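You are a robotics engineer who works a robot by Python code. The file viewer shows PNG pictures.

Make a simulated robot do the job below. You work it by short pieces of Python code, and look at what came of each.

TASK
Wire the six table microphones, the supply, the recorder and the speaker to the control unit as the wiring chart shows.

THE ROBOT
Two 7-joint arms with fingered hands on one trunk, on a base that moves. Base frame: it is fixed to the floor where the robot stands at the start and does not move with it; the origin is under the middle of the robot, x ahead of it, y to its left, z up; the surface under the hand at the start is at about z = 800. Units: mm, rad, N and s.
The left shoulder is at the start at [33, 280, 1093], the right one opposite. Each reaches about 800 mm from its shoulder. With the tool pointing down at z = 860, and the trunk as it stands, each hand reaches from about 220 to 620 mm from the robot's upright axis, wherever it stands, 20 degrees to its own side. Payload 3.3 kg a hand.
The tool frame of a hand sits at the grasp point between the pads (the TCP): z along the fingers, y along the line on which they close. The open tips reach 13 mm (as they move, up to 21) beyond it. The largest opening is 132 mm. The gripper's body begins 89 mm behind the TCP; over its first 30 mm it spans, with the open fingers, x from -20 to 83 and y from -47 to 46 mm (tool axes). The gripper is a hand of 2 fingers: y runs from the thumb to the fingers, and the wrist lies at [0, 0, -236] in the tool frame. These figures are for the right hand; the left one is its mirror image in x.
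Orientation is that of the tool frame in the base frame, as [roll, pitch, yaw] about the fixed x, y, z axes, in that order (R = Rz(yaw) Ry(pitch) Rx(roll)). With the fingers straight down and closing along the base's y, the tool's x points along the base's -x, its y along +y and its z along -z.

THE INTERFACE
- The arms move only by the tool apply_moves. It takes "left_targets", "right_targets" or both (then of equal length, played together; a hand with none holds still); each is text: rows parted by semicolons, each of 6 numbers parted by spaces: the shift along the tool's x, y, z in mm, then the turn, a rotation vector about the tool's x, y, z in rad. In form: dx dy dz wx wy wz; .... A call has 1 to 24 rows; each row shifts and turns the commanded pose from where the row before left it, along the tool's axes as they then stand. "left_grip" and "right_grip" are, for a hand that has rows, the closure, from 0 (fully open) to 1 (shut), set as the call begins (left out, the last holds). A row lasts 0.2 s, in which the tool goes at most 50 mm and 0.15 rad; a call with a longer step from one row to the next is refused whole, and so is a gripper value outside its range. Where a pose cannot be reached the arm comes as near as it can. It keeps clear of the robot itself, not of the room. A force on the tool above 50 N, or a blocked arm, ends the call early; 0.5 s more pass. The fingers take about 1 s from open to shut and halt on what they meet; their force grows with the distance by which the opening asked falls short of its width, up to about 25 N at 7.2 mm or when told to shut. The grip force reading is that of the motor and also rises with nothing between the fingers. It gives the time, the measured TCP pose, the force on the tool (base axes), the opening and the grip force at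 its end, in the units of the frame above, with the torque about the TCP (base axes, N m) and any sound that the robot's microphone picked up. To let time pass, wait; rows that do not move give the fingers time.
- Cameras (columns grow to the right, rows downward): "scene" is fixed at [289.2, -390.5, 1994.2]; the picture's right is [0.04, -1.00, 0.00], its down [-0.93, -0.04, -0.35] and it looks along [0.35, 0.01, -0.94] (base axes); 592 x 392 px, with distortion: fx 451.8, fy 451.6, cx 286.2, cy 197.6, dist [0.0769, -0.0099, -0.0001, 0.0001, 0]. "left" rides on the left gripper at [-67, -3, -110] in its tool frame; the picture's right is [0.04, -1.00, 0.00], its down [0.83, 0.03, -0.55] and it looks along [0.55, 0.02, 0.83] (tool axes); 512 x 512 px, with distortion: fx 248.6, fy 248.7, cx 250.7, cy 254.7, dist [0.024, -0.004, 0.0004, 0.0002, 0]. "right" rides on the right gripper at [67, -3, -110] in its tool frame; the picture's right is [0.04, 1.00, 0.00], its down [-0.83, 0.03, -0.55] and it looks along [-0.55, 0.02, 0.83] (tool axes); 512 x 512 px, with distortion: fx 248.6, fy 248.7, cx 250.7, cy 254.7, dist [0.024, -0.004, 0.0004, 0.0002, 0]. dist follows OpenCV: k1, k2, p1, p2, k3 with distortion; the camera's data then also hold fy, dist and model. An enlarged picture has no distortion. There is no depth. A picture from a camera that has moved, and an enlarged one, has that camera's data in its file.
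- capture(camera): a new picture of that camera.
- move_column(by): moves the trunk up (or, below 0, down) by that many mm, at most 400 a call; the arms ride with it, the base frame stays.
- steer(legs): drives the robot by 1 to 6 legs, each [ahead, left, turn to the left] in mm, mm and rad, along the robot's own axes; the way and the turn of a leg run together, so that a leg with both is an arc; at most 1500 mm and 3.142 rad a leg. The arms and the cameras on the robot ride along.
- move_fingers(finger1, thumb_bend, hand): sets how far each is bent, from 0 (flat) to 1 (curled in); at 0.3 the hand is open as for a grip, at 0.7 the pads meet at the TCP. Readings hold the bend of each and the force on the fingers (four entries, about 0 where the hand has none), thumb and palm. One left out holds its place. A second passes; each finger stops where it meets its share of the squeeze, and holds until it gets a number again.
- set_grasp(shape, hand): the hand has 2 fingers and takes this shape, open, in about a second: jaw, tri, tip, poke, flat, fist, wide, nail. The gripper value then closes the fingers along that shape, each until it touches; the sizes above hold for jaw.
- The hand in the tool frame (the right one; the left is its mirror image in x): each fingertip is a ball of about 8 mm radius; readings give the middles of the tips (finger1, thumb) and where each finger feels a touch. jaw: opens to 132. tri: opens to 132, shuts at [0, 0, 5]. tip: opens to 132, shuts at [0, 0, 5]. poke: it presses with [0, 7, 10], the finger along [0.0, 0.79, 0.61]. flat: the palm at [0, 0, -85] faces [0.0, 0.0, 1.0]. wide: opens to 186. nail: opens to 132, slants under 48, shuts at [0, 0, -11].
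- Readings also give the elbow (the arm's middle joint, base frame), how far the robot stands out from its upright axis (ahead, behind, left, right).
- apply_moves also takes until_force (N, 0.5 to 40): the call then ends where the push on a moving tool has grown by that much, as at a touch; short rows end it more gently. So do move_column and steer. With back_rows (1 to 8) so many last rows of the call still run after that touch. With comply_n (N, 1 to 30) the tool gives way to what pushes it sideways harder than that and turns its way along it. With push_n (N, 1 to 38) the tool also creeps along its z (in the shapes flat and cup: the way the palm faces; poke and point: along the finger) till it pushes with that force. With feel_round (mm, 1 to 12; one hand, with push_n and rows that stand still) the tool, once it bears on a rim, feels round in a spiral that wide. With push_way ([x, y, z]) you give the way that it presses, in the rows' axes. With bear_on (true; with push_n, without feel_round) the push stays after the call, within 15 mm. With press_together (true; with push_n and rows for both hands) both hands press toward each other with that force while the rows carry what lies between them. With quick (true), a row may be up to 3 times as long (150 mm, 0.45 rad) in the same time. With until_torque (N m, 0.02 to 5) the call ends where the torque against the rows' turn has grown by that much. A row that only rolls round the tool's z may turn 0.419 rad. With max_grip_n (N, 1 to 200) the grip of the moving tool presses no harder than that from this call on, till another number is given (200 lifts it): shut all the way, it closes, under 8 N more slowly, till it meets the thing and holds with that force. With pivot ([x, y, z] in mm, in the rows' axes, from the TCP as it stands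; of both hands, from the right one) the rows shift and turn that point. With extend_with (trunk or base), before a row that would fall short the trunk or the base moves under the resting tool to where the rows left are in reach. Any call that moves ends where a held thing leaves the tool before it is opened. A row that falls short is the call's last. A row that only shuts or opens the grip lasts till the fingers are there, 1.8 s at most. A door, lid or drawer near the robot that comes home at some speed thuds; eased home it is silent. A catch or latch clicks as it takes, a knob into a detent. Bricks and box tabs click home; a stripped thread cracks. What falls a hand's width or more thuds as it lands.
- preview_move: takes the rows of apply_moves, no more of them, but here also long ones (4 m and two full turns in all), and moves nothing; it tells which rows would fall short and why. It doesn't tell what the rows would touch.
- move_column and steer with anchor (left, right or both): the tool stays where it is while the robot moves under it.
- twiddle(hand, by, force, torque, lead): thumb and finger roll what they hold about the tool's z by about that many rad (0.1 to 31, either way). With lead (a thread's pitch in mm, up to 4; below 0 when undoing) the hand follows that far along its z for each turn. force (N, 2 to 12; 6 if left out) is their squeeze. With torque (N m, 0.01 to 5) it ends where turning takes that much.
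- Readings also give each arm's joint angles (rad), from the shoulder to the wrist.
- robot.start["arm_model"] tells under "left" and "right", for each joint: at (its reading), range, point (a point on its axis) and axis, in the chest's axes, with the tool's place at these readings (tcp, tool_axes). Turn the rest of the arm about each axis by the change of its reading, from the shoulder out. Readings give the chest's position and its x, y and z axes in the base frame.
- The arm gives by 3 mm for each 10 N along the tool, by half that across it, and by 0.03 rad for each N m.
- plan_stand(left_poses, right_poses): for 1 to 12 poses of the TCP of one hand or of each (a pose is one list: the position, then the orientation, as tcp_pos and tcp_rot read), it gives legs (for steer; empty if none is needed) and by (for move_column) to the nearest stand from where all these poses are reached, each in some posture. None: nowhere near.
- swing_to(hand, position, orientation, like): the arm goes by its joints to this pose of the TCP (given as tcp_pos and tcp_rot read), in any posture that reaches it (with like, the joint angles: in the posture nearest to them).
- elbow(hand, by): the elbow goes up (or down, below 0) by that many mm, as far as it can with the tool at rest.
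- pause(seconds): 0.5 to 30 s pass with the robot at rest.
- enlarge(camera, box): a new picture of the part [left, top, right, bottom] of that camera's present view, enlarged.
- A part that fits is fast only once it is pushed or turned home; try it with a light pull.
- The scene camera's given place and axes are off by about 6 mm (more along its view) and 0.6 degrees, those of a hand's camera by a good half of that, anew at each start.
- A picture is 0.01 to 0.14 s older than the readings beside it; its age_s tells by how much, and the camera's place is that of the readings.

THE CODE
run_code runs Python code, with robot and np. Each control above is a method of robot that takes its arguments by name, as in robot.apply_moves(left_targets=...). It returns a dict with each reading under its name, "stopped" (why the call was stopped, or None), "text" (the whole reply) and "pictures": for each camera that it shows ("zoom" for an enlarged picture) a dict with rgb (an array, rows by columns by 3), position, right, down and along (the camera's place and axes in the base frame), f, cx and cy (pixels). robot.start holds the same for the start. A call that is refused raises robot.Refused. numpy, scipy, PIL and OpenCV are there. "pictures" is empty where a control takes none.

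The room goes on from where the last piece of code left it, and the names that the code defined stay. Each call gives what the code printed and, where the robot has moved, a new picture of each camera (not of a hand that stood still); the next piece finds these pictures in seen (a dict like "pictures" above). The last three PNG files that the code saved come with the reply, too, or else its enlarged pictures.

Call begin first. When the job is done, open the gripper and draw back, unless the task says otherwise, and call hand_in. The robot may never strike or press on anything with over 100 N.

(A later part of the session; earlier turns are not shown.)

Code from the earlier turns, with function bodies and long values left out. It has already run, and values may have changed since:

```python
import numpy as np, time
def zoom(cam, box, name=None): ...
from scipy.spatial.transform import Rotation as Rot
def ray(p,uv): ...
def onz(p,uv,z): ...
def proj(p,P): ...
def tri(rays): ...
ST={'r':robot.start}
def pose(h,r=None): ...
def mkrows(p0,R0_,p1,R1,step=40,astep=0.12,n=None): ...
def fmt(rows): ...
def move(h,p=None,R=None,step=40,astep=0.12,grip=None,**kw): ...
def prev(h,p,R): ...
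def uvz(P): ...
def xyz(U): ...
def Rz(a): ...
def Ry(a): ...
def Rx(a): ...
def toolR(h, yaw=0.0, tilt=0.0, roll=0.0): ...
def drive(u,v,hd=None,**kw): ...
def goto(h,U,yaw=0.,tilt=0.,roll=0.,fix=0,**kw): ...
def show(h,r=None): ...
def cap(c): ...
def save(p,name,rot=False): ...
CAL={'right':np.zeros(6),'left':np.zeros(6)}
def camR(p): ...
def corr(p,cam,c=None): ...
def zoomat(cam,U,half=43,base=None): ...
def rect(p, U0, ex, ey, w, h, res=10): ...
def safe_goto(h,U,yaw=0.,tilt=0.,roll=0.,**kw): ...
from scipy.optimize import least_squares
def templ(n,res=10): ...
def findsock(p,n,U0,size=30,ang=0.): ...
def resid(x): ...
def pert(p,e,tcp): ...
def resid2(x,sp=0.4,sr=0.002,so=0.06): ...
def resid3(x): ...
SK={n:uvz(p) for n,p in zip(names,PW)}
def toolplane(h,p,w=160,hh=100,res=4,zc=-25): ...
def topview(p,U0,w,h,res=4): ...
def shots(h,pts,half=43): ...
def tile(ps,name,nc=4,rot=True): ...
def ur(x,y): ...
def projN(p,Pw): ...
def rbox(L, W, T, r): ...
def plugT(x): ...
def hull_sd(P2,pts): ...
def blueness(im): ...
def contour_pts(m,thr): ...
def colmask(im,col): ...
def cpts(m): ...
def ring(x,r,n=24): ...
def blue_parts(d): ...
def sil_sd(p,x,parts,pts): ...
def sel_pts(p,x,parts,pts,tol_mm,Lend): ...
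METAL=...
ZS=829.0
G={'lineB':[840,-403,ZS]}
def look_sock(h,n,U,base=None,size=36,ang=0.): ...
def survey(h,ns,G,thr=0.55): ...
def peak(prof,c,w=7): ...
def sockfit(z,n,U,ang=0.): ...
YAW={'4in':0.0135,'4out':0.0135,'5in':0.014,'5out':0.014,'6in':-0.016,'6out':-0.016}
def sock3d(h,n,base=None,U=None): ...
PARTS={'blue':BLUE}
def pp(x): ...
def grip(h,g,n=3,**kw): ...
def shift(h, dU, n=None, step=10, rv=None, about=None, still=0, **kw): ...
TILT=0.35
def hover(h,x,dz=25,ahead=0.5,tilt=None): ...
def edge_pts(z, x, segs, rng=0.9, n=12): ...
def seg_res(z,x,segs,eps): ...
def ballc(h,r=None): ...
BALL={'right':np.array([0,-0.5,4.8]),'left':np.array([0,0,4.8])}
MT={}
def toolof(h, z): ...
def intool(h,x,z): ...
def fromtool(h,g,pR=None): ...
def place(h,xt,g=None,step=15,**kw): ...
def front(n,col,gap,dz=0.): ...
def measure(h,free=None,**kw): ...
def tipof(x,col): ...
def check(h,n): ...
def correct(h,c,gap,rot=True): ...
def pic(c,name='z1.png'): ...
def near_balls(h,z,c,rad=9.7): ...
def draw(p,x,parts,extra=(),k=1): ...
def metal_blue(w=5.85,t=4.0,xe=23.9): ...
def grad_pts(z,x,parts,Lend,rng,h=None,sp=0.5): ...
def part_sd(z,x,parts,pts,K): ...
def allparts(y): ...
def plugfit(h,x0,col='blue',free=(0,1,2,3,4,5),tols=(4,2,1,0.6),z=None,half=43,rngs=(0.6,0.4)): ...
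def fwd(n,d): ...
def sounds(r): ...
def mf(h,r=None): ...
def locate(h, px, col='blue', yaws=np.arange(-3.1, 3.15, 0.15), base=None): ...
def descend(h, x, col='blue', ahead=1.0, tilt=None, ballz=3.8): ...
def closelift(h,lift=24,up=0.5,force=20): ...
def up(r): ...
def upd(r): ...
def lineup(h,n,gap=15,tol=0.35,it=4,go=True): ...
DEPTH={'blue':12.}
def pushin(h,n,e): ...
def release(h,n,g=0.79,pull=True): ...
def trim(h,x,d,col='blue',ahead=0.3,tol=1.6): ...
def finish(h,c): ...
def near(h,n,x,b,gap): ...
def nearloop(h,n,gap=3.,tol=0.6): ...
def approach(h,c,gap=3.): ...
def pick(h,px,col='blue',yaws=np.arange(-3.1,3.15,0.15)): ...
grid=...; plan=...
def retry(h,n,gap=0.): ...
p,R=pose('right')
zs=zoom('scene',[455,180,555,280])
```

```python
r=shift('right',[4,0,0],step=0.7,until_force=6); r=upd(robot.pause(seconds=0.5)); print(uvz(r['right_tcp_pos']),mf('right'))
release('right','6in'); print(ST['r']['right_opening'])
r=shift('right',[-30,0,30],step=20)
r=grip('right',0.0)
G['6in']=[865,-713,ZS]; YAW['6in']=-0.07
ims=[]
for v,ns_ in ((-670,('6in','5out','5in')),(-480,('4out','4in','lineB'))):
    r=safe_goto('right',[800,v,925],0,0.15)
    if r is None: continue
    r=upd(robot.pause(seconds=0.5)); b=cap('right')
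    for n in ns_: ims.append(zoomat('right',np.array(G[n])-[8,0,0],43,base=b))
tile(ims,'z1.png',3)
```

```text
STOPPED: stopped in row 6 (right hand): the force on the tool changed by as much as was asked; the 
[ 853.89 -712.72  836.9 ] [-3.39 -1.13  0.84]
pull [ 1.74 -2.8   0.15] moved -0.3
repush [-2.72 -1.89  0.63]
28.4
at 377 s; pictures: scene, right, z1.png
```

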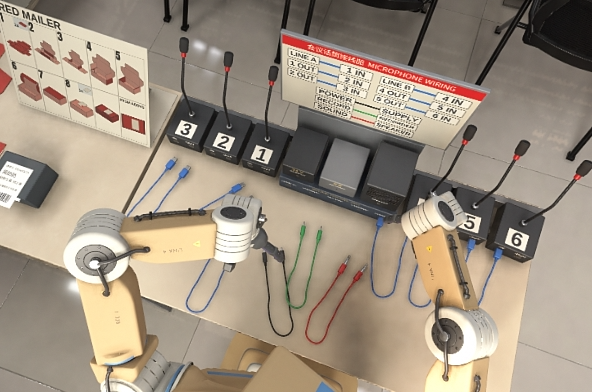

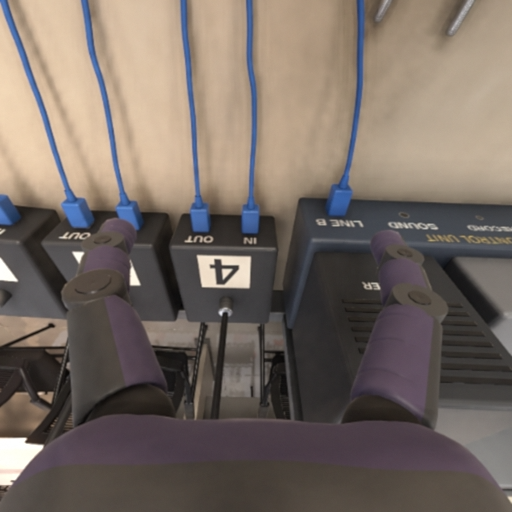

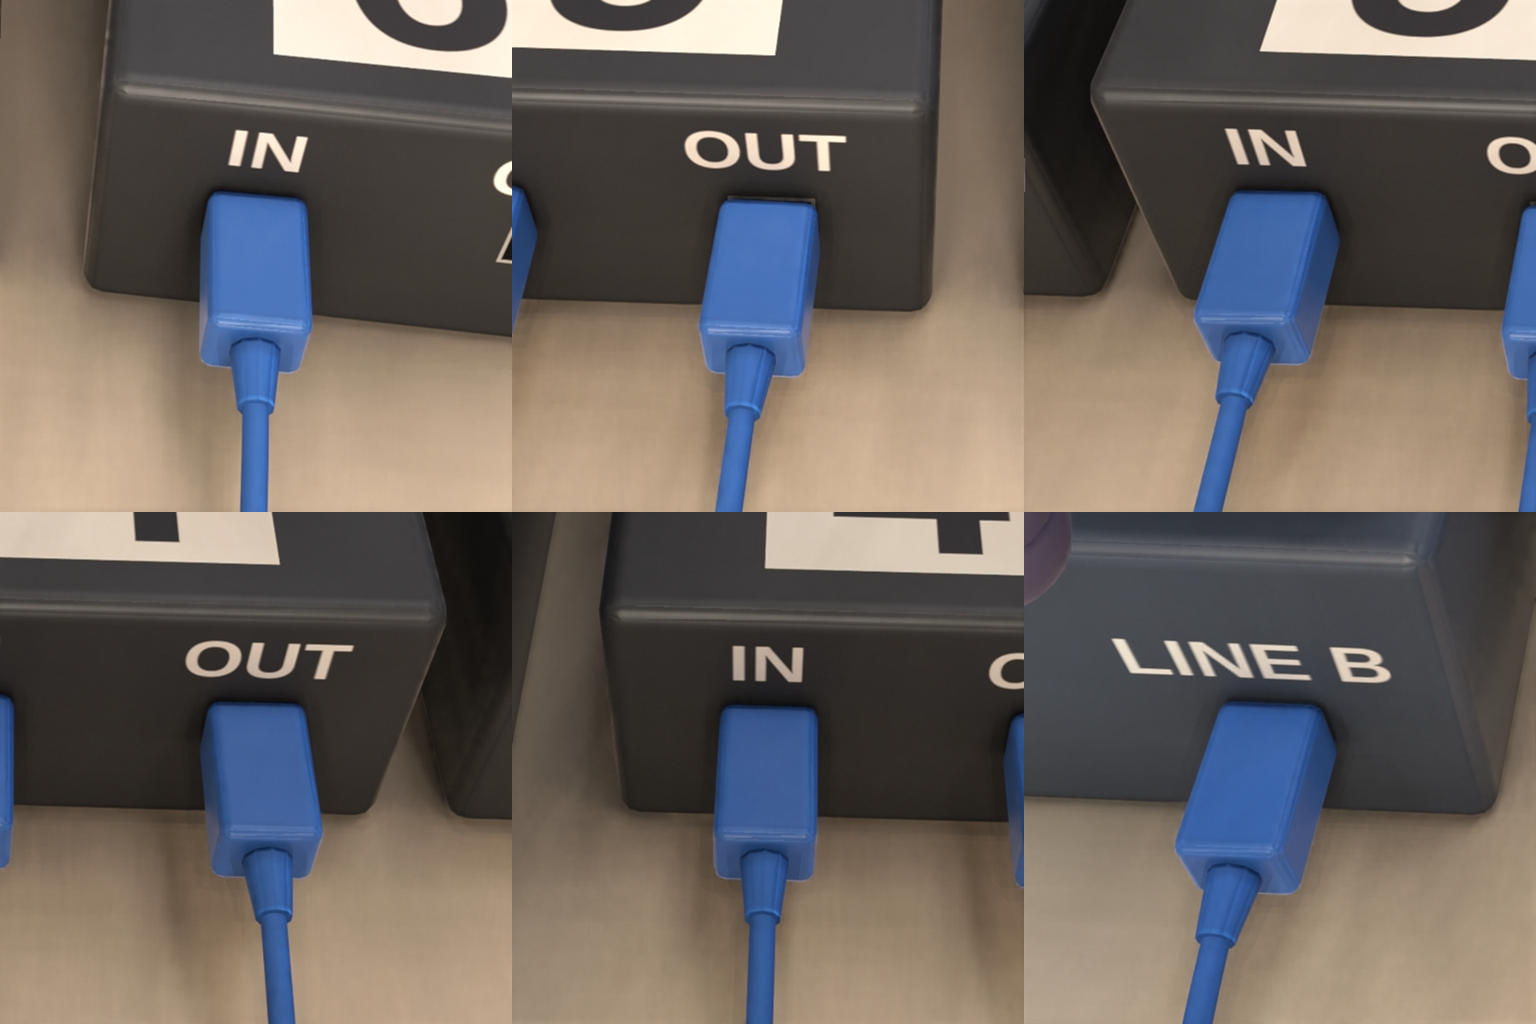

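```python
def regrip(h,n,col='blue',ahead=-1.5,ballz=2.6,g=0.8):
    x0=front(n,col,-DEPTH[col]-(-1)); a=x0[3]
    R=toolR(h,a,TILT); B=np.array([x0[0]-8,x0[1],x0[2]+35])
    r=safe_goto(h,B+[-15,0,20]-uvz(R@BALL[h]),a,TILT); r=grip(h,g); r=safe_goto(h,B-uvz(R@BALL[h]),a,TILT); r=upd(robot.pause(seconds=0.5))
    x=x0
    for dz in (14,0):
        z=corr(zoomat(h,x[:3]),h); x,e,nn,z=plugfit(h,x,col,free=(0,1,2),z=z,rngs=())
        p,R=toolof(h,z); t=np.array(ST['r'][h+'_fingertips']).mean(0); B=uvz(p+R@np.array([0,t[1],t[2]]))
        T=x[:3]+[ahead,0,ballz+dz]; print(pp(x),e,nn,T-B)
        r=shift(h,T-B,step=3,still=2,until_force=4)
        if r.get('stopped'): return False
    z=corr(zoomat(h,x[:3]),h); x,e,nn,z=plugfit(h,x,col,free=(0,1,2),z=z,rngs=())
    p,R=toolof(h,z); t=np.array(ST['r'][h+'_fingertips']).mean(0); B=uvz(p+R@np.array([0,t[1],t[2]])); d=B-x[:3]; print('tips from plug',d)
    if abs(d[1])>0.8: shift(h,[0,-d[1],0],n=1,still=2)
    save(draw(z,x,PARTS[col]),'z1.png')
    return True
ok=regrip('right','5out')
if ok:
    r=grip('right',1.0,n=6,max_grip_n=20); print(r['right_opening'],r['right_finger forces'],mf('right'))
    r=shift('right',fwd('5out',8),step=0.7,until_force=14); r=upd(robot.pause(seconds=0.5)); print(r['right_finger forces'],mf('right'))
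    save(zoomat('right',ballc('right')),'z2.png',True)
```

```text
[ 851.08 -642.17  829.06]  ypr [0.8 0.  0. ] 0.12108725995805075 399 [  6.73  -0.52 -17.35]
[ 851.71 -642.04  829.35]  ypr [0.8 0.  0. ] 0.07274013243363596 445 [ -1.3    0.49 -12.94]
tips from plug [-1.44  0.68  3.3 ]
11.2 [17.8, 0.0, 0.1, 0.0, 19.5, 0.0] [-0.08 -1.17  0.14]
[20.2, 0.1, 0.0, 0.0, 20.8, 0.0] [-13.21  -0.35   1.66]
at 392 s; pictures: scene, right, z1.png, z2.png
```

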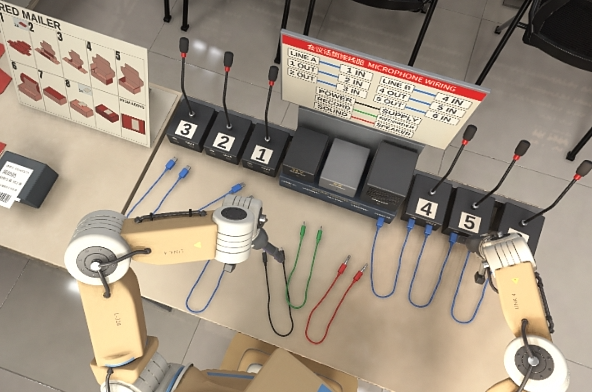

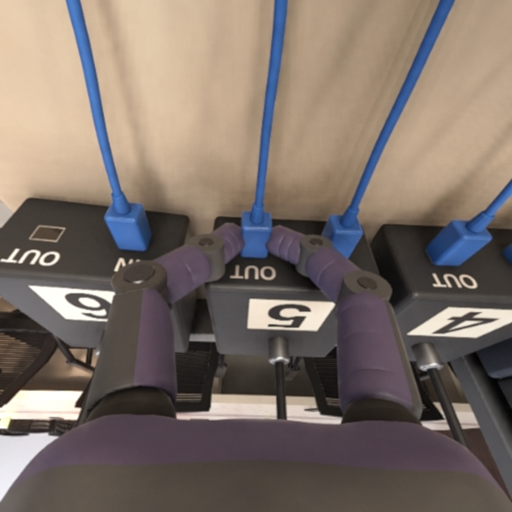

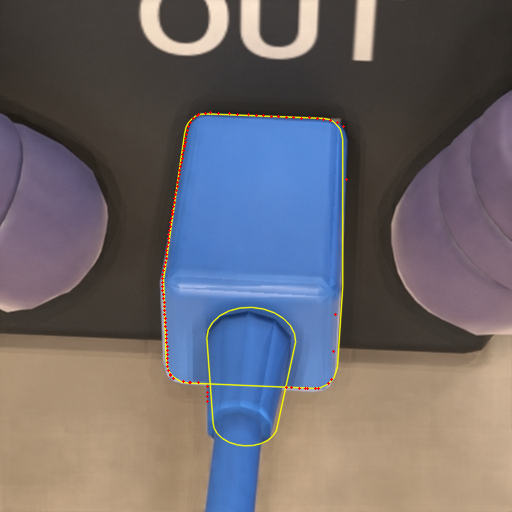

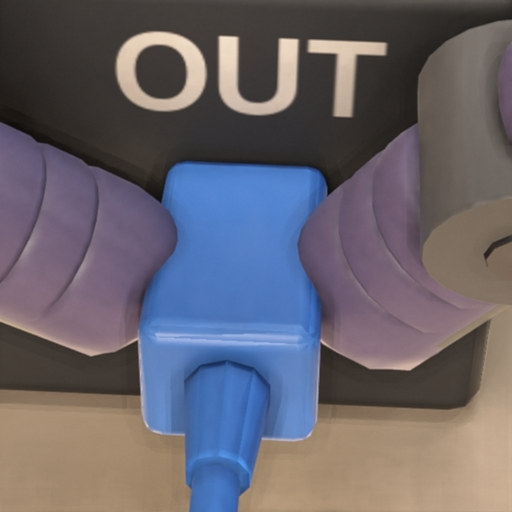

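```python
def unload(h,n):
    for i in range(10):
        if mf(h)[0]>-3.5: break
        r=shift(h,fwd(n,-1.0),n=1,still=3)
    print('unloaded',mf(h))
unload('right','5out'); z=release('right','5out',pull=False)
r=shift('right',[-30,0,30],step=20); r=grip('right',0.0)
r=safe_goto('right',[800,-660,925],0,0.15); r=upd(robot.pause(seconds=0.5)); b=cap('right')
tile([zoomat('right',np.array(G[n])-[8,0,0],43,base=b) for n in ('5in','5out','6in')],'z1.png',3)
r=safe_goto('right',[620,-560,960],0,0.2)
```

```text
unloaded [-2.32 -1.75 -0.17]
at 406 s; pictures: scene, right, z1.png
```

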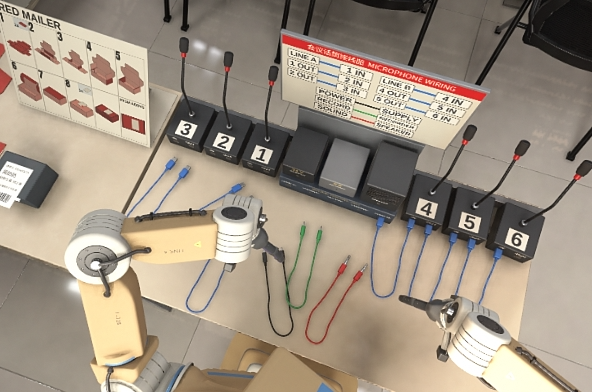

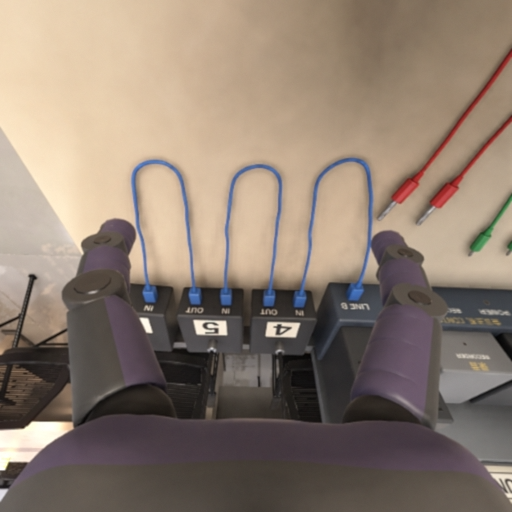

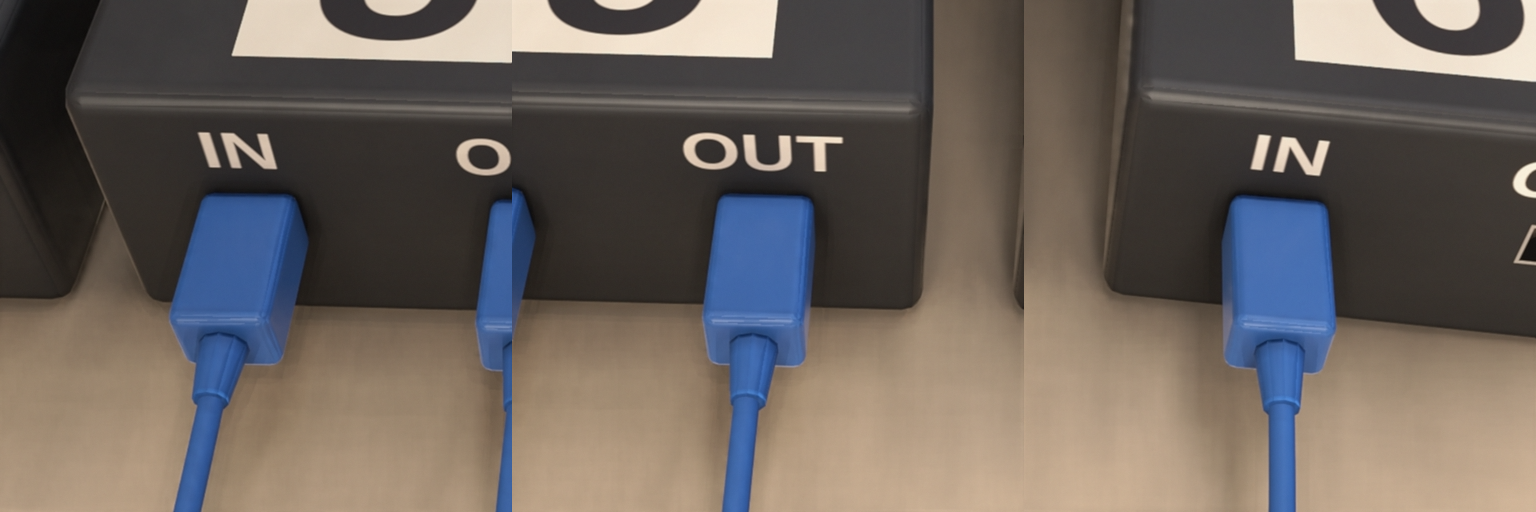

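```python
SKL={n:SK[n] for n in ('record','power','lineA','recorder','supply')}
DATAL=[]
views=[([700,-150,920],0,0.4,0),([770,-180,880],0,0.5,0),([770,-180,875],0.6,0.5,0),([770,-160,875],-0.6,0.5,0),([760,-140,900],0,0.5,0.35),([760,-200,900],0,0.5,-0.35),([770,-170,910],0,0.1,0),([760,-170,900],0,0.85,0),([780,-150,865],0,0.4,0),([780,-200,920],0,0.4,0),([770,-200,880],0.3,0.3,0),([770,-140,880],-0.3,0.3,0),([770,-130,880],-0.9,0.3,0)]
for U,yw,tl,rl in views:
    r=safe_goto('left',U,yw,tl,rl)
    if r is None: continue
    if r.get('stopped'): break
    r=upd(robot.pause(seconds=0.5)); show('left')
    b=cap('left')
    DATAL.append(dict(r=r,base=b,z={n:zoomat('left',P,base=b) for n,P in SKL.items()}))
save(np.hstack([np.vstack([rect(D['z'][n],SK[n],[0,-1,0],[0,0,-1],30,30,3) if D['z'][n] is not None else np.zeros((90,90,3),np.uint8) for n in SKL]) for D in DATAL]),'z1.png')
```

```text
left uvz [ 698.6  -152.01  921.1 ] yaw,roll,tilt deg [ 0.26  0.03 23.15] F [ 0.54 -0.04  0.  ] open 131.9 gf 0.1 q [2.356, 0.297, -2.084, 1.953, -1.079, 0.129, 1.613]
left uvz [ 771.86 -179.42  881.2 ] yaw,roll,tilt deg [ 0.06  0.08 28.53] F [-0.5   0.26  0.5 ] open 131.9 gf 0.0 q [2.173, 0.161, -2.147, 1.667, -0.998, -0.016, 1.487]
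left uvz [ 770.47 -179.98  874.6 ] yaw,roll,tilt deg [34.15 -0.13 28.88] F [ 1.07 -0.39 -0.5 ] open 131.9 gf 0.2 q [2.084, -0.127, -2.138, 1.311, -1.293, 0.124, 1.972]
left uvz [ 769.75 -158.88  872.6 ] yaw,roll,tilt deg [-34.2   -0.03  28.59] F [0. 0. 0.] open 131.9 gf 0.1 q [2.143, 0.456, -2.185, 1.717, -0.73, 0.082, 0.705]
left uvz [ 760.88 -140.2   901.5 ] yaw,roll,tilt deg [-0.29 19.9  28.48] F [ 0.25 -0.13 -0.4 ] open 131.9 gf 0.1 q [2.218, -0.021, -2.183, 1.606, -1.255, 0.047, 1.429]
left uvz [ 760.49 -201.48  897.9 ] yaw,roll,tilt deg [  0.27 -19.86  28.66] F [-0.06 -0.13  0.5 ] open 131.9 gf 0.0 q [2.096, 0.443, -2.002, 1.824, -0.84, -0.099, 1.489]
left uvz [ 769.5  -168.52  910.6 ] yaw,roll,tilt deg [-0.11 -0.09  5.84] F [-0.57  0.45 -0.1 ] open 131.9 gf 0.1 q [2.147, -0.033, -2.265, 1.005, -1.171, 0.714, 1.037]
left uvz [ 760.21 -171.31  900.7 ] yaw,roll,tilt deg [-0.2   0.06 48.41] F [ 0.38 -0.19 -0.1 ] open 131.9 gf 0.0 q [2.189, 0.176, -2.152, 2.037, -1.112, -0.536, 1.815]
left uvz [ 778.68 -147.48  864.5 ] yaw,roll,tilt deg [ 0.15 -0.08 22.98] F [0.  0.  0.6] open 131.9 gf 0.0 q [2.115, 0.225, -2.155, 1.559, -1.002, 0.08, 1.335]
left uvz [ 782.14 -203.11  921.2 ] yaw,roll,tilt deg [ 0.15  0.03 22.98] F [-0.6  -0.41  0.2 ] open 131.9 gf 0.1 q [2.192, 0.063, -2.077, 1.389, -1.105, 0.237, 1.344]
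left uvz [ 769.98 -198.    878.5 ] yaw,roll,tilt deg [16.86 -0.2  17.13] F [-0.16  0.16  0.1 ] open 131.9 gf 0.1 q [2.08, -0.028, -2.08, 1.236, -1.211, 0.286, 1.552]
left uvz [ 770.91 -139.69  878.7 ] yaw,roll,tilt deg [-16.99   0.02  17.36] F [-0.38 -0.12  0.4 ] open 131.9 gf 0.1 q [2.154, 0.298, -2.166, 1.511, -0.967, 0.274, 0.948]
left uvz [ 767.78 -129.99  881.8 ] yaw,roll,tilt deg [-51.58  -0.09  17.19] F [ 0.13 -0.06  0.5 ] open 131.9 gf 0.0 q [2.15, 0.375, -2.215, 1.426, -0.867, 0.476, 0.255]
at 435 s; pictures: scene, left, z1.png
```

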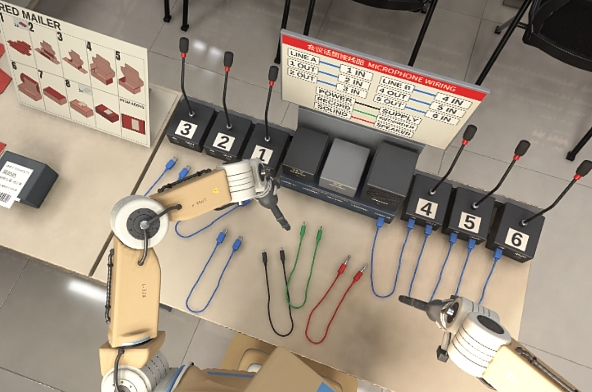

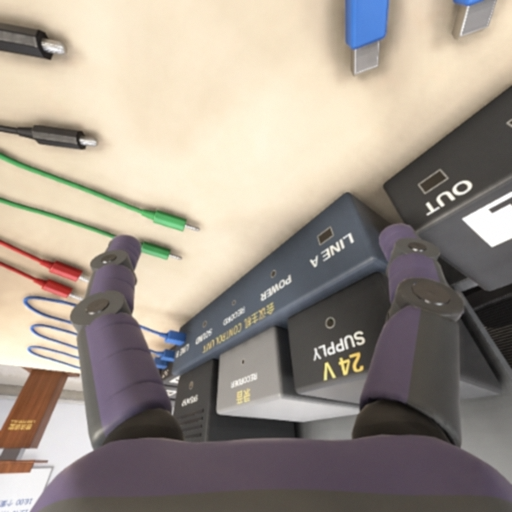

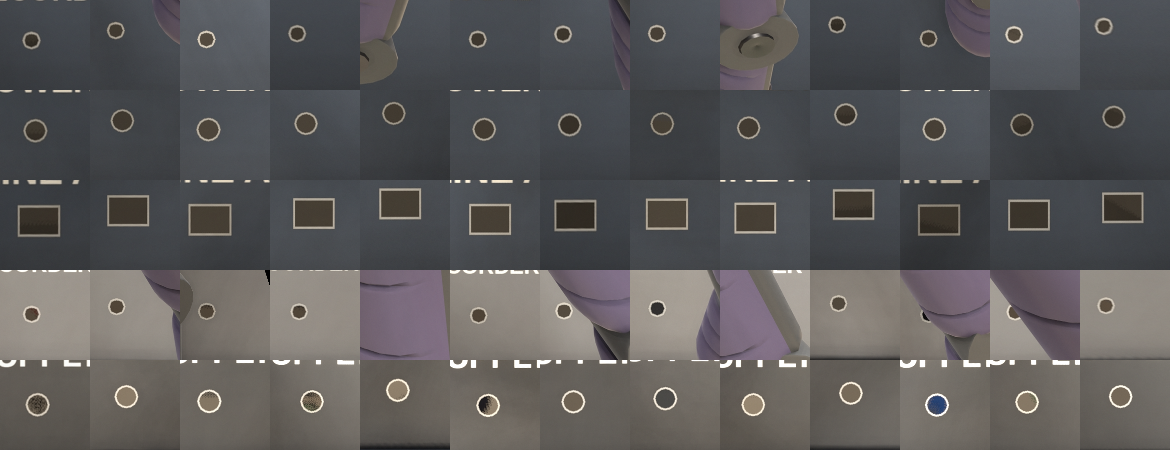

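```python
OL=[]
for k,D in enumerate(DATAL):
    for n in SKL:
        if D['z'][n] is None: continue
        uv,sc,U,im=findsock(D['z'][n],n,SK[n],38)
        if sc>0.62: OL.append((k,n,uv))
print(len(OL)); NL=len(DATAL)
def residL(x):
    c=x[:6]; off=x[6:9]; E=x[9:].reshape(-1,6); out=[]
    for k,n,uv in OL:
        p=pert(corr(DATAL[k]['z'][n],'left',c),E[k],np.array(DATAL[k]['r']['left_tcp_pos'])); X_=xyz(SK[n]+off)
        out.append((proj(p,X_)-uv)/p['f']*np.linalg.norm(X_-p['position'])/0.03)
    return np.r_[np.concatenate(out),(E/np.r_[[0.7]*3,[0.0012]*3]).ravel(),c/np.r_[3,3,5,.006,.006,.006],off/0.6]
sl=least_squares(residL,np.zeros(9+6*NL),x_scale=np.r_[1,1,1,.005,.005,.005,1,1,1,np.tile([1,1,1,.005,.005,.005],NL)])
print(sl.x[:3],np.degrees(sl.x[3:6]),sl.x[6:9],'img rms',sl.fun[:2*len(OL)].std()*0.03); E=sl.x[9:].reshape(-1,6); print(E[:,:3].std(0),E[:,3:].std(0)*1000)
CAL['left']=sl.x[:6].copy()
ms=[]
for D in DATAL:
    p,R=pose('left',D['r']); b=D['base']; ms.append(np.r_[R.T@(b['position']-p),Rot.from_matrix(R.T@camR(b)).as_rotvec()])
ms=np.array(ms); print(ms.mean(0).round(3))
MT['left']=(np.array([-67.3,-3.4,-110.2]),Rot.from_rotvec(ms[:,3:]).mean().as_matrix())
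SZL={}
for k,n,uv in OL:
    p=pert(corr(DATAL[k]['z'][n],'left'),E[k],np.array(DATAL[k]['r']['left_tcp_pos']))
    U,size,sc,im=sockfit(p,n,SK[n]+sl.x[6:9]); SZL.setdefault(n,[]).append(size)
for n in SZL: print(n,np.median(SZL[n],0).round(3).tolist(),np.std(SZL[n],0).round(3).tolist())
r=safe_goto('left',[720,-80,900],0,TILT)
r=drive(240,-170)
r=safe_goto('left',[740,90,900],0,TILT); r=upd(robot.pause(seconds=0.5))
r2=grip('left',0.0)
save(plan('left',[770,80,807],420,260,2.5),'z1.png')
```

```text
54
[-3.8  -2.45 -5.15] [ 0.04 -0.09  0.06] [-0.35 -0.61  0.05] img rms 0.008173812247306457
[0.6  0.47 0.81] [0.88 0.61 0.67]
[ -67.34   -2.02 -110.22   -0.47    0.45   -1.48]
record [5.194, 5.194] [0.013, 0.013]
power [7.176, 7.176] [0.007, 0.007]
lineA [13.722, 9.854] [0.006, 0.009]
supply [7.201, 7.201] [0.009, 0.009]
recorder [5.159, 5.159] [0.009, 0.009]
robot at [ 241.7  -168.28] -0.306
at 440 s; pictures: scene, right, left, z1.png
```

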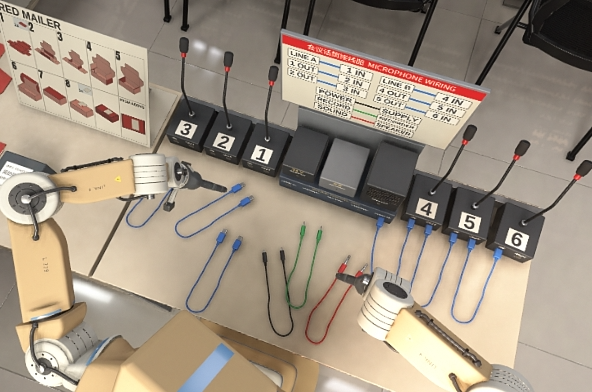

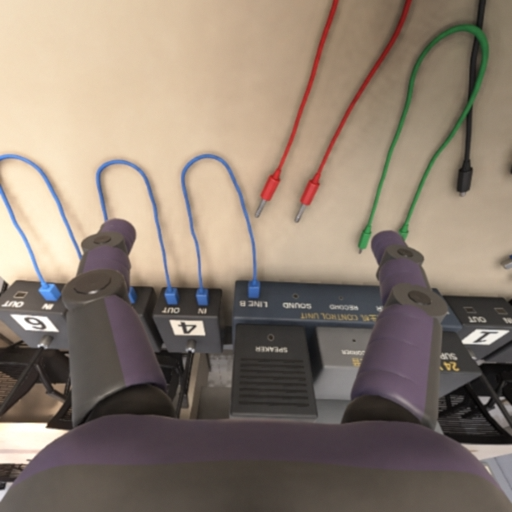

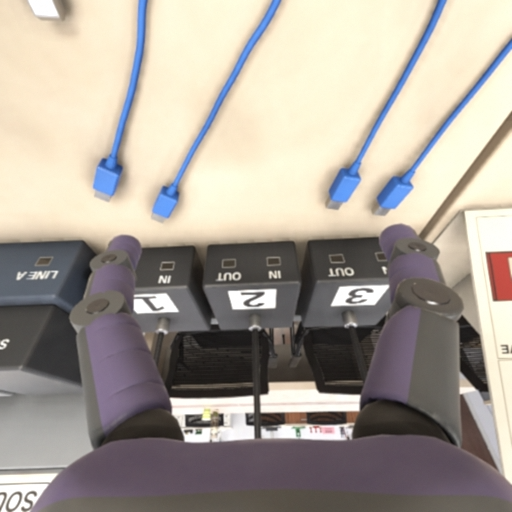

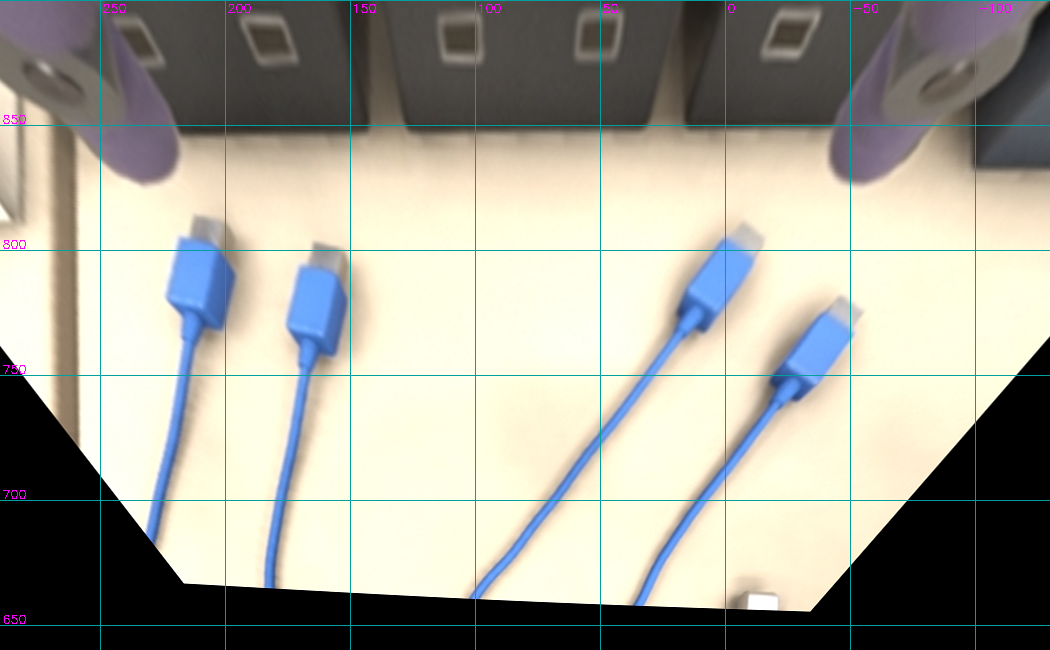

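```python
bc=corr(cap('left'),'left'); LB=[bc]
for n,uv in {'1in':(167,266),'2out':(229,262),'2in':(274,261),'3out':(337,257),'3in':(382,255)}.items(): G[n]=uvz(onz(bc,uv,ZS))
G['1out']=G['1in']-[0,48,0]
print('board corner',uvz(onz(bc,(464,210),800)))
MS={}
for U,ns_ in [([760,-45,880],['1out','1in','lineA']),([770,20,870],['1in','2out']),([760,75,880],['2out','2in']),([740,170,880],['3out','3in','2in']),([745,150,900],['3out','3in','2in'])]:
    r=safe_goto('left',U,0,TILT); r=upd(robot.pause(seconds=0.5)); b=cap('left'); LB.append(corr(b,'left'))
    for n in ns_:
        try:
            U1,sc,size,im=sock3d('left',n,b); print(n,U1,round(sc,2),size)
            if sc>0.6: MS.setdefault(n,[]).append(U1)
        except Exception as ex: print(n,ex)
    print()
save(zoom('scene',[90,20,200,170]),'z1.png')
```

```text
board corner [818.37 293.18 800.  ]
1out [856.18 -57.34 827.76] 0.83 [13.7   9.87]
1in [855.07  -9.24 828.09] 0.82 [13.72  9.85]
lineA [ 839.13 -131.91  827.55] 0.8 [13.71  9.86]

1in [855.52 -11.08 829.17] 0.83 [13.7   9.87]
2out [854.13  56.12 829.47] 0.83 [13.73  9.84]

2out [853.47  56.14 828.58] 0.83 [13.7   9.88]
2in [852.41 104.25 828.84] 0.83 [13.72  9.85]

3out [852.94 172.3  829.61] 0.82 [13.71  9.86]
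3in [851.87 220.34 829.84] 0.83 [13.73  9.84]
2in [854.52 104.93 829.29] 0.82 [13.69  9.88]

3out [853.25 171.27 829.  ] 0.82 [13.72  9.85]
3in [852.15 219.27 829.41] 0.83 [13.73  9.84]
2in [854.45 104.01 828.8 ] 0.83 [13.69  9.88]
at 449 s; pictures: scene, left, z1.png
```

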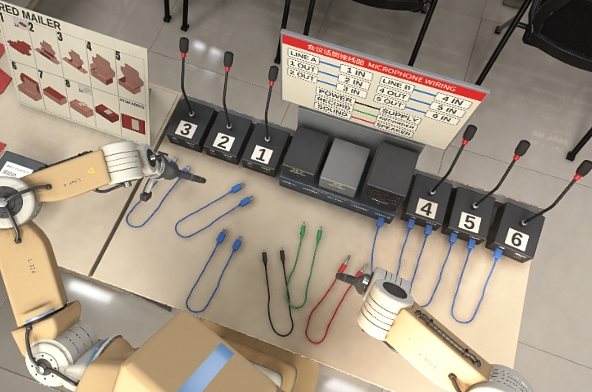

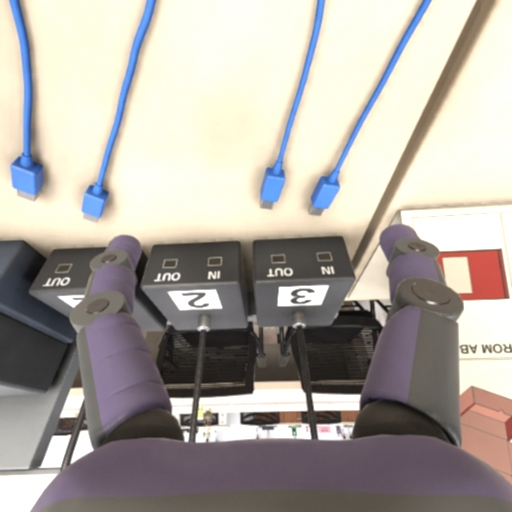

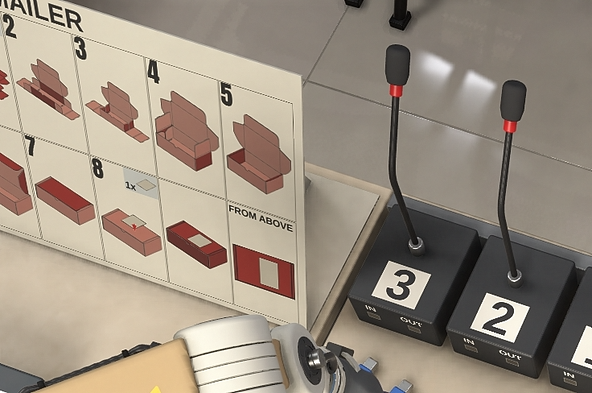

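```python
for n in MS:
    if n!='lineA': G[n]=np.r_[np.mean(MS[n],0)[:2]+[0.4,0],ZS]; YAW[n]=0.018
print({n:G[n] for n in MS})
def pick(h,px,col='blue',yaws=np.arange(-3.1,3.15,0.15),ahead=0.3):
    x,z=locate(h,px,col,yaws)
    r=hover(h,x,dz=45)
    if r is None or r.get('stopped'): return None
    r=hover(h,x); r=upd(robot.pause(seconds=0.5))
    o=descend(h,x,col,ahead=ahead)
    if o is None: return None
    x,z,d=o
    x,d=trim(h,x,d,col,ahead=ahead)
    if d[2]>5 or abs(d[1])>3.5: print('odd',d); save(draw(z,x,PARTS[col],[METAL[col]]),'z1.png'); return None
    return closelift(h)
r=safe_goto('left',[775,10,875],-0.6,TILT); r=grip('left',0.78); r=upd(robot.pause(seconds=0.5)); print(r['left_fingertips'],r['left_opening'])
save(toolplane('left',zoom('left',[150,150,350,350]),w=80,hh=60,res=8,zc=0),'z2.png')
x=pick('left',[783,4,809],yaws=np.arange(-1.1,0,0.15))
```

```text
{'1out': array([856.58, -57.34, 829.  ]), '1in': array([855.69, -10.16, 829.  ]), 'lineA': array([ 839.99, -131.78,  829.02]), '2out': array([854.2 ,  56.13, 829.  ]), '2in': array([854.2, 104.4, 829. ]), '3out': array([853.5 , 171.79, 829.  ]), '3in': array([852.41, 219.8 , 829.  ])}
[[0.2, 21.9, 5.3], [-0.2, -22.7, 4.8]] 28.4
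located [786.82   6.23 806.88]  ypr [-36.   0.   0.] score 0.83 res 0.062 n 349
 plug [786.06   5.17 807.38]  ypr [-36.5   0.    0. ] res 0.034 n 329 to go [-0.05  1.01 -8.86] dyaw -0.5
 plug [785.93   5.82 806.17]  ypr [-36.7   0.    0. ] res 0.034 n 325 to go [ -1.28  -0.63 -10.58] dyaw -0.2
STOPPED: stopped in row 8 (left hand): the force on the tool changed by as much as was asked; the c
 tips from plug middle (ahead,left,up) [0.42 1.43 2.88] touch [[-4.5, 20.8, 13.9], [-4.8, -25.0, 14.5]]
plug [787.21   7.76 808.1 ]  ypr [-36.3  -0.7   1.2] res 0.027 n 178 in tool [-0.87 -0.58  6.95]
left uvz [785.32   9.34 838.7 ] yaw,roll,tilt deg [-36.47   0.03  19.77] F [-0.03  0.1   0.3 ] open 12.6 gf 20.2 q [2.011, 0.363, -2.145, 1.421, -0.86, 0.255, 0.501]
[[0.1, 13.4, 5.0], [-0.3, -13.7, 4.4]] [18.2, 0.0, 0.1, 0.0, 18.1, 0.1] [[0.0, 8.5, 4.9], [0.7, -7.1, 4.0]]
plug [787.     6.86 830.88]  ypr [-36.3   0.1   1.2] res 0.016 n 166 in tool [-0.16 -0.57  8.2 ]
at 464 s; pictures: scene, left, z2.png, z1.png
```

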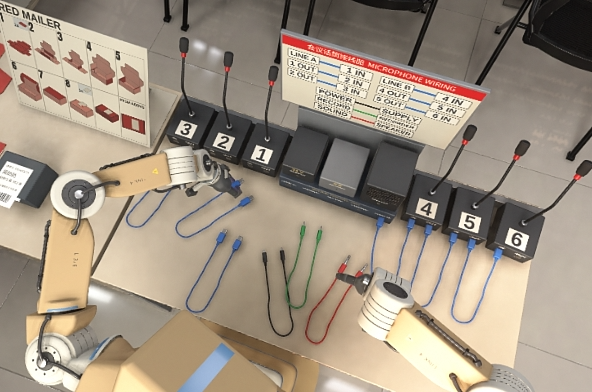

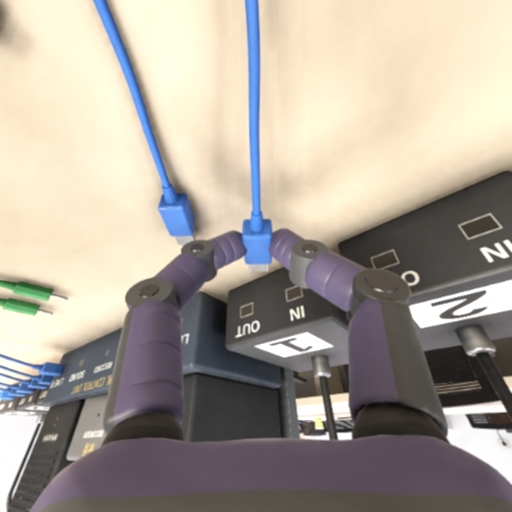

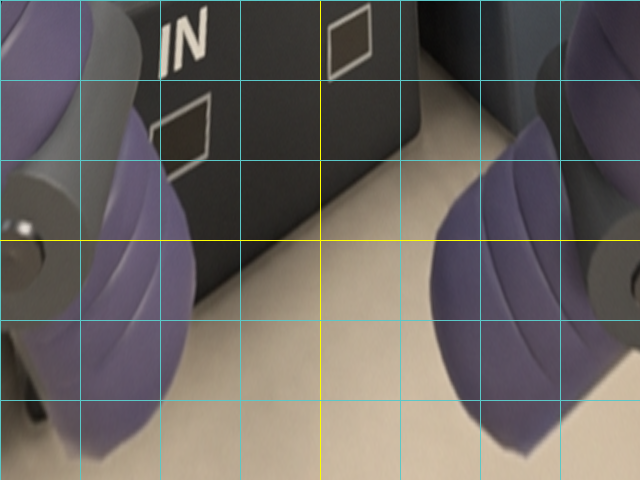

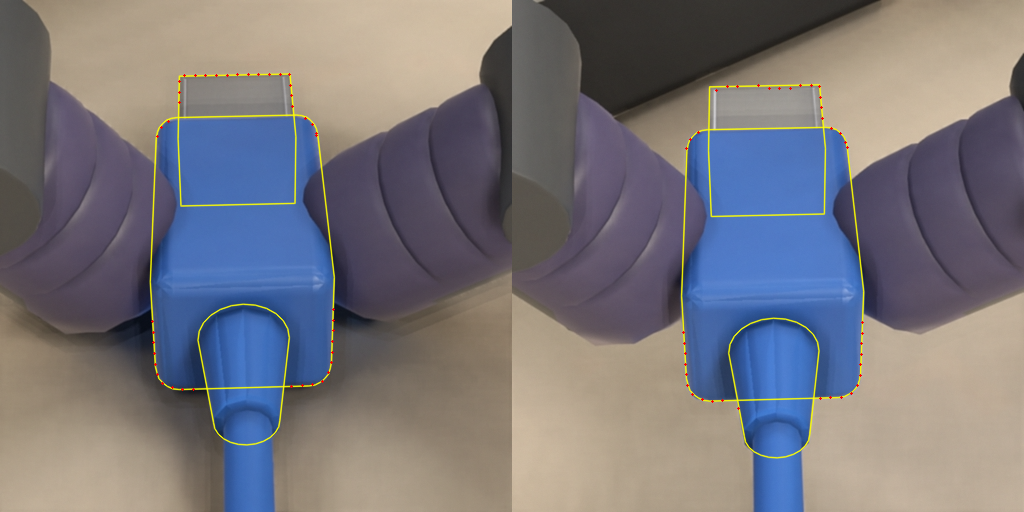

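```python
def seat(h,n):
    f=mf(h)[0]
    if f>-10:
        r=shift(h,fwd(n,7),step=0.7,until_force=float(np.clip(13+f,3,13))); r=upd(robot.pause(seconds=0.5)); print('seat',mf(h),r[h+'_finger forces'])
def finish(h,c,g=0.79):
    n=c['n']; e=approach(h,c)
    for k in range(3):
        if e is None or np.abs(e[1:]).max()>0.9: print('not aligned',e); return False
        u0=uvz(pose(h)[0])[0]; ok=pushin(h,n,e)
        if ok: break
        if uvz(pose(h)[0])[0]-u0-e[0]>=3: save(zoomat(h,ballc(h)),'z2.png',True); return False
        shift(h,fwd(n,-3.5),n=2,still=3); e=nearloop(h,n,2.5,tol=0.5)
    if not ok: save(zoomat(h,ballc(h)),'z2.png',True); return False
    seat(h,n); z=release(h,n,g); save(z,'z2.png',True); return True
r=place('left',[785,70,831,-0.2,0,0])
c=lineup('left','2in',tol=0.6)
ok=c is not None and finish('left',c)
if ok:
    r=safe_goto('left',[760,0,885],-0.3,TILT); r=upd(robot.pause(seconds=0.5))
```

```text
plug [811.86 102.05 830.51]  ypr [ 1.   0.3 -0.1] res 0.016 n 181 in tool [-0.16 -0.57  8.08]
socket 2in [853.36 104.26 829.83] score 0.82 [13.72  9.86]  socket-tip (ahead,left,up) [16.53  1.47 -0.81]
plug [813.91 104.56 829.45]  ypr [ 1.1 -0.2 -0.2] res 0.016 n 181 in tool [-0.13 -0.57  8.13]
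socket 2in [853.99 104.64 829.37] score 0.82 [13.72  9.86]  socket-tip (ahead,left,up) [15.08 -0.66  0.01]
plug [814.41 103.27 829.63]  ypr [ 1.1  1.3 -0.1] res 0.015 n 183 in tool [ 0.01 -0.57  8.27]
socket 2in [854.06 104.34 829.48] score 0.79 [13.71  9.86]  socket-tip (ahead,left,up) [14.67  0.33 -0.73]
plug [814.76 103.87 829.23]  ypr [ 1.1  0.3 -0. ] res 0.013 n 184 in tool [ 0.03 -0.57  8.29]
socket 2in [853.64 105.04 828.78] score 0.79 [13.72  9.86]  socket-tip (ahead,left,up) [13.89  0.46 -0.59]
left uvz [811.29 104.   838.1 ] yaw,roll,tilt deg [ 0.72 -0.95 18.74] F [-0.67 -0.22 -1.  ] open 12.6 gf 19.9 q [1.972, 0.424, -2.112, 1.286, -1.04, 0.157, 0.916]
plug [824.89 106.39 827.91]  ypr [ 0.9 -1.  -0.4] res 0.022 n 168 in tool [-0.19 -0.71  8.03]
near: on plane (left,up) -0.24 1.79 width 13.61  by size [ 4.12 -0.25  1.04]
plug [825.47 104.69 829.38]  ypr [ 0.8 -1.4 -0.5] res 0.025 n 173 in tool [-0.43 -0.72  7.58]
near: on plane (left,up) 0.26 0.43 width 13.65  by size [ 3.74  0.25 -0.07]
STOPPED: stopped in row 16 (left hand): the force on the tool changed by as much as was asked; the 
depth about 7.1 F [-1.93  0.11  0.9 ]
HEARD: snap
depth about 12.7 F [-9.21  0.96  1.42] [None, 'snap', None]
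STOPPED: stopped in row 3 (left hand): the force on the tool changed by as much as was asked; the c
seat [-4.81  0.88  0.51] [18.6, 0.0, 0.1, 0.1, 19.6, 0.0]
pull [ 2.49 -0.12  2.48] moved 0.1
repush [-1.94 -1.09  1.52]
at 492 s; pictures: scene, left, z1.png, z2.png
```

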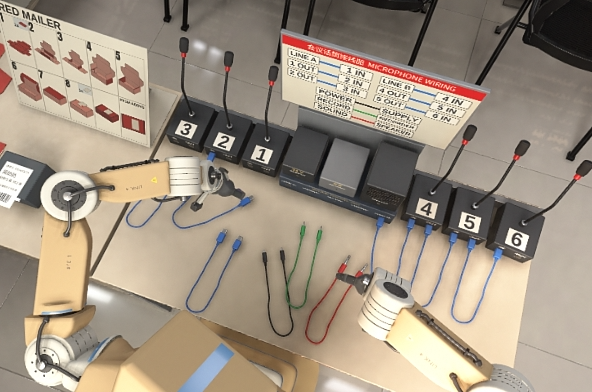

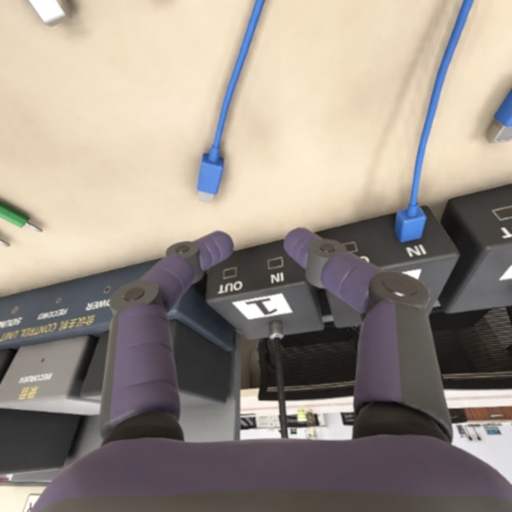

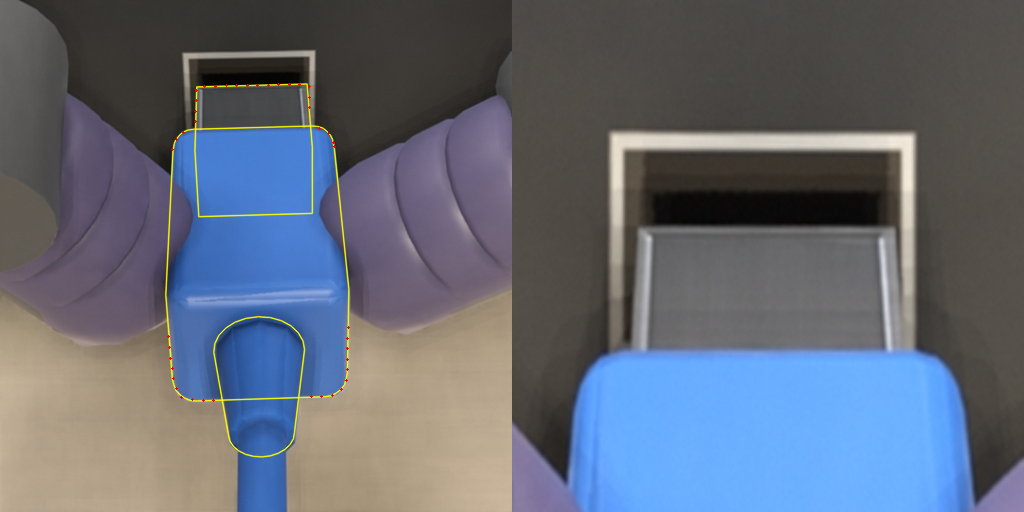

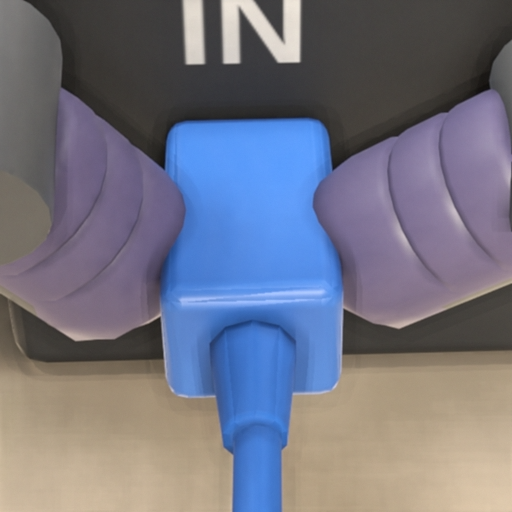

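```python
x=pick('left',(211,173),yaws=np.arange(-1.3,0.2,0.15),ahead=-2.5)
c=None if x is None else lineup('left','1out',tol=0.7)
ok=c is not None and finish('left',c,g=0.82)
if ok:
    r=grip('left',0.78)
    r=safe_goto('left',[760,0,890],0,TILT); r=safe_goto('left',[750,160,885],0,TILT); r=upd(robot.pause(seconds=0.5))
```

```text
located [757.84 -33.28 805.88]  ypr [-36.6   0.    0. ] score 0.76 res 0.042 n 360
 plug [758.37 -32.57 806.74]  ypr [-36.8   0.    0. ] res 0.034 n 323 to go [ 0.46  3.83 -9.21] dyaw -0.0
 plug [758.6  -33.13 806.56]  ypr [-36.8   0.    0. ] res 0.049 n 304 to go [  0.12   0.59 -10.02] dyaw -0.0
STOPPED: stopped in row 7 (left hand): the force on the tool changed by as much as was asked; the c
 tips from plug middle (ahead,left,up) [-1.9  -0.92  3.08] touch [None, [-5.0, -25.1, 14.4]]
plug [758.17 -33.79 808.38]  ypr [-37.3  -0.7   0.5] res 0.031 n 177 in tool [ 0.8  -0.29  7.95]
left uvz [755.27 -28.42 839.7 ] yaw,roll,tilt deg [-36.64   0.03  19.65] F [ 0.65 -1.37 -0.4 ] open 13.4 gf 19.7 q [1.995, 0.34, -2.037, 1.548, -0.939, 0.154, 0.616]
[[-0.4, 14.3, 3.6], [-0.1, -12.4, 3.5]] [18.3, 0.0, 0.0, 0.0, 18.3, 0.1] [[0.0, 9.1, 4.5], [0.1, -7.5, 3.6]]
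plug [757.82 -33.8  832.06]  ypr [-37.3  -0.5   0.8] res 0.010 n 177 in tool [ 1.34 -0.29  8.78]
plug [813.65 -61.77 830.54]  ypr [ 1.1  0.4 -0.2] res 0.015 n 176 in tool [ 1.35 -0.3   8.64]
socket 1out [856.22 -58.56 830.04] score 0.83 [13.73  9.84]  socket-tip (ahead,left,up) [17.61  2.4  -0.67]
plug [818.09 -57.61 829.37]  ypr [ 1.1 -0.3 -0.3] res 0.024 n 174 in tool [ 1.34 -0.3   8.62]
socket 1out [857.19 -57.76 829.44] score 0.77 [13.71  9.86]  socket-tip (ahead,left,up) [14.1  -0.87  0.19]
plug [817.26 -60.29 829.16]  ypr [0.8 0.2 0.2] res 0.019 n 176 in tool [ 1.38 -0.3   8.7 ]
socket 1out [857.84 -58.58 828.92] score 0.81 [13.72  9.85]  socket-tip (ahead,left,up) [15.61  1.1  -0.32]
plug [815.73 -59.95 828.63]  ypr [ 1.1 -0.3  0.2] res 0.016 n 176 in tool [ 1.31 -0.31  8.56]
socket 1out [856.35 -58.51 829.1 ] score 0.82 [13.72  9.85]  socket-tip (ahead,left,up) [15.63  0.7   0.61]
left uvz [811.42 -55.89 835.6 ] yaw,roll,tilt deg [ 1.55 -0.68 20.  ] F [ 0.72 -0.92  0.  ] open 13.4 gf 20.0 q [1.892, -0.014, -1.995, 1.031, -1.15, 0.129, 1.121]
plug [827.26 -58.18 829.79]  ypr [ 1.  -0.6  0.2] res 0.031 n 170 in tool [ 1.1  -0.32  8.14]
near: on plane (left,up) -0.43 -0.36 width 13.68  by size [ 3.45 -0.43 -0.65]
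STOPPED: stopped in row 14 (left hand): the force on the tool changed by as much as was asked; the 
depth about 5.1 F [-2.73 -1.3  -0.2 ]
HEARD: snap
depth about 12.7 F [-13.78  -1.64   0.46] [None, 'snap', None]
pull [ 1.31 -2.4  -0.76] moved 0.4
repush [-2.82 -3.23 -1.65]
at 534 s; pictures: scene, left, z1.png, z2.png
```

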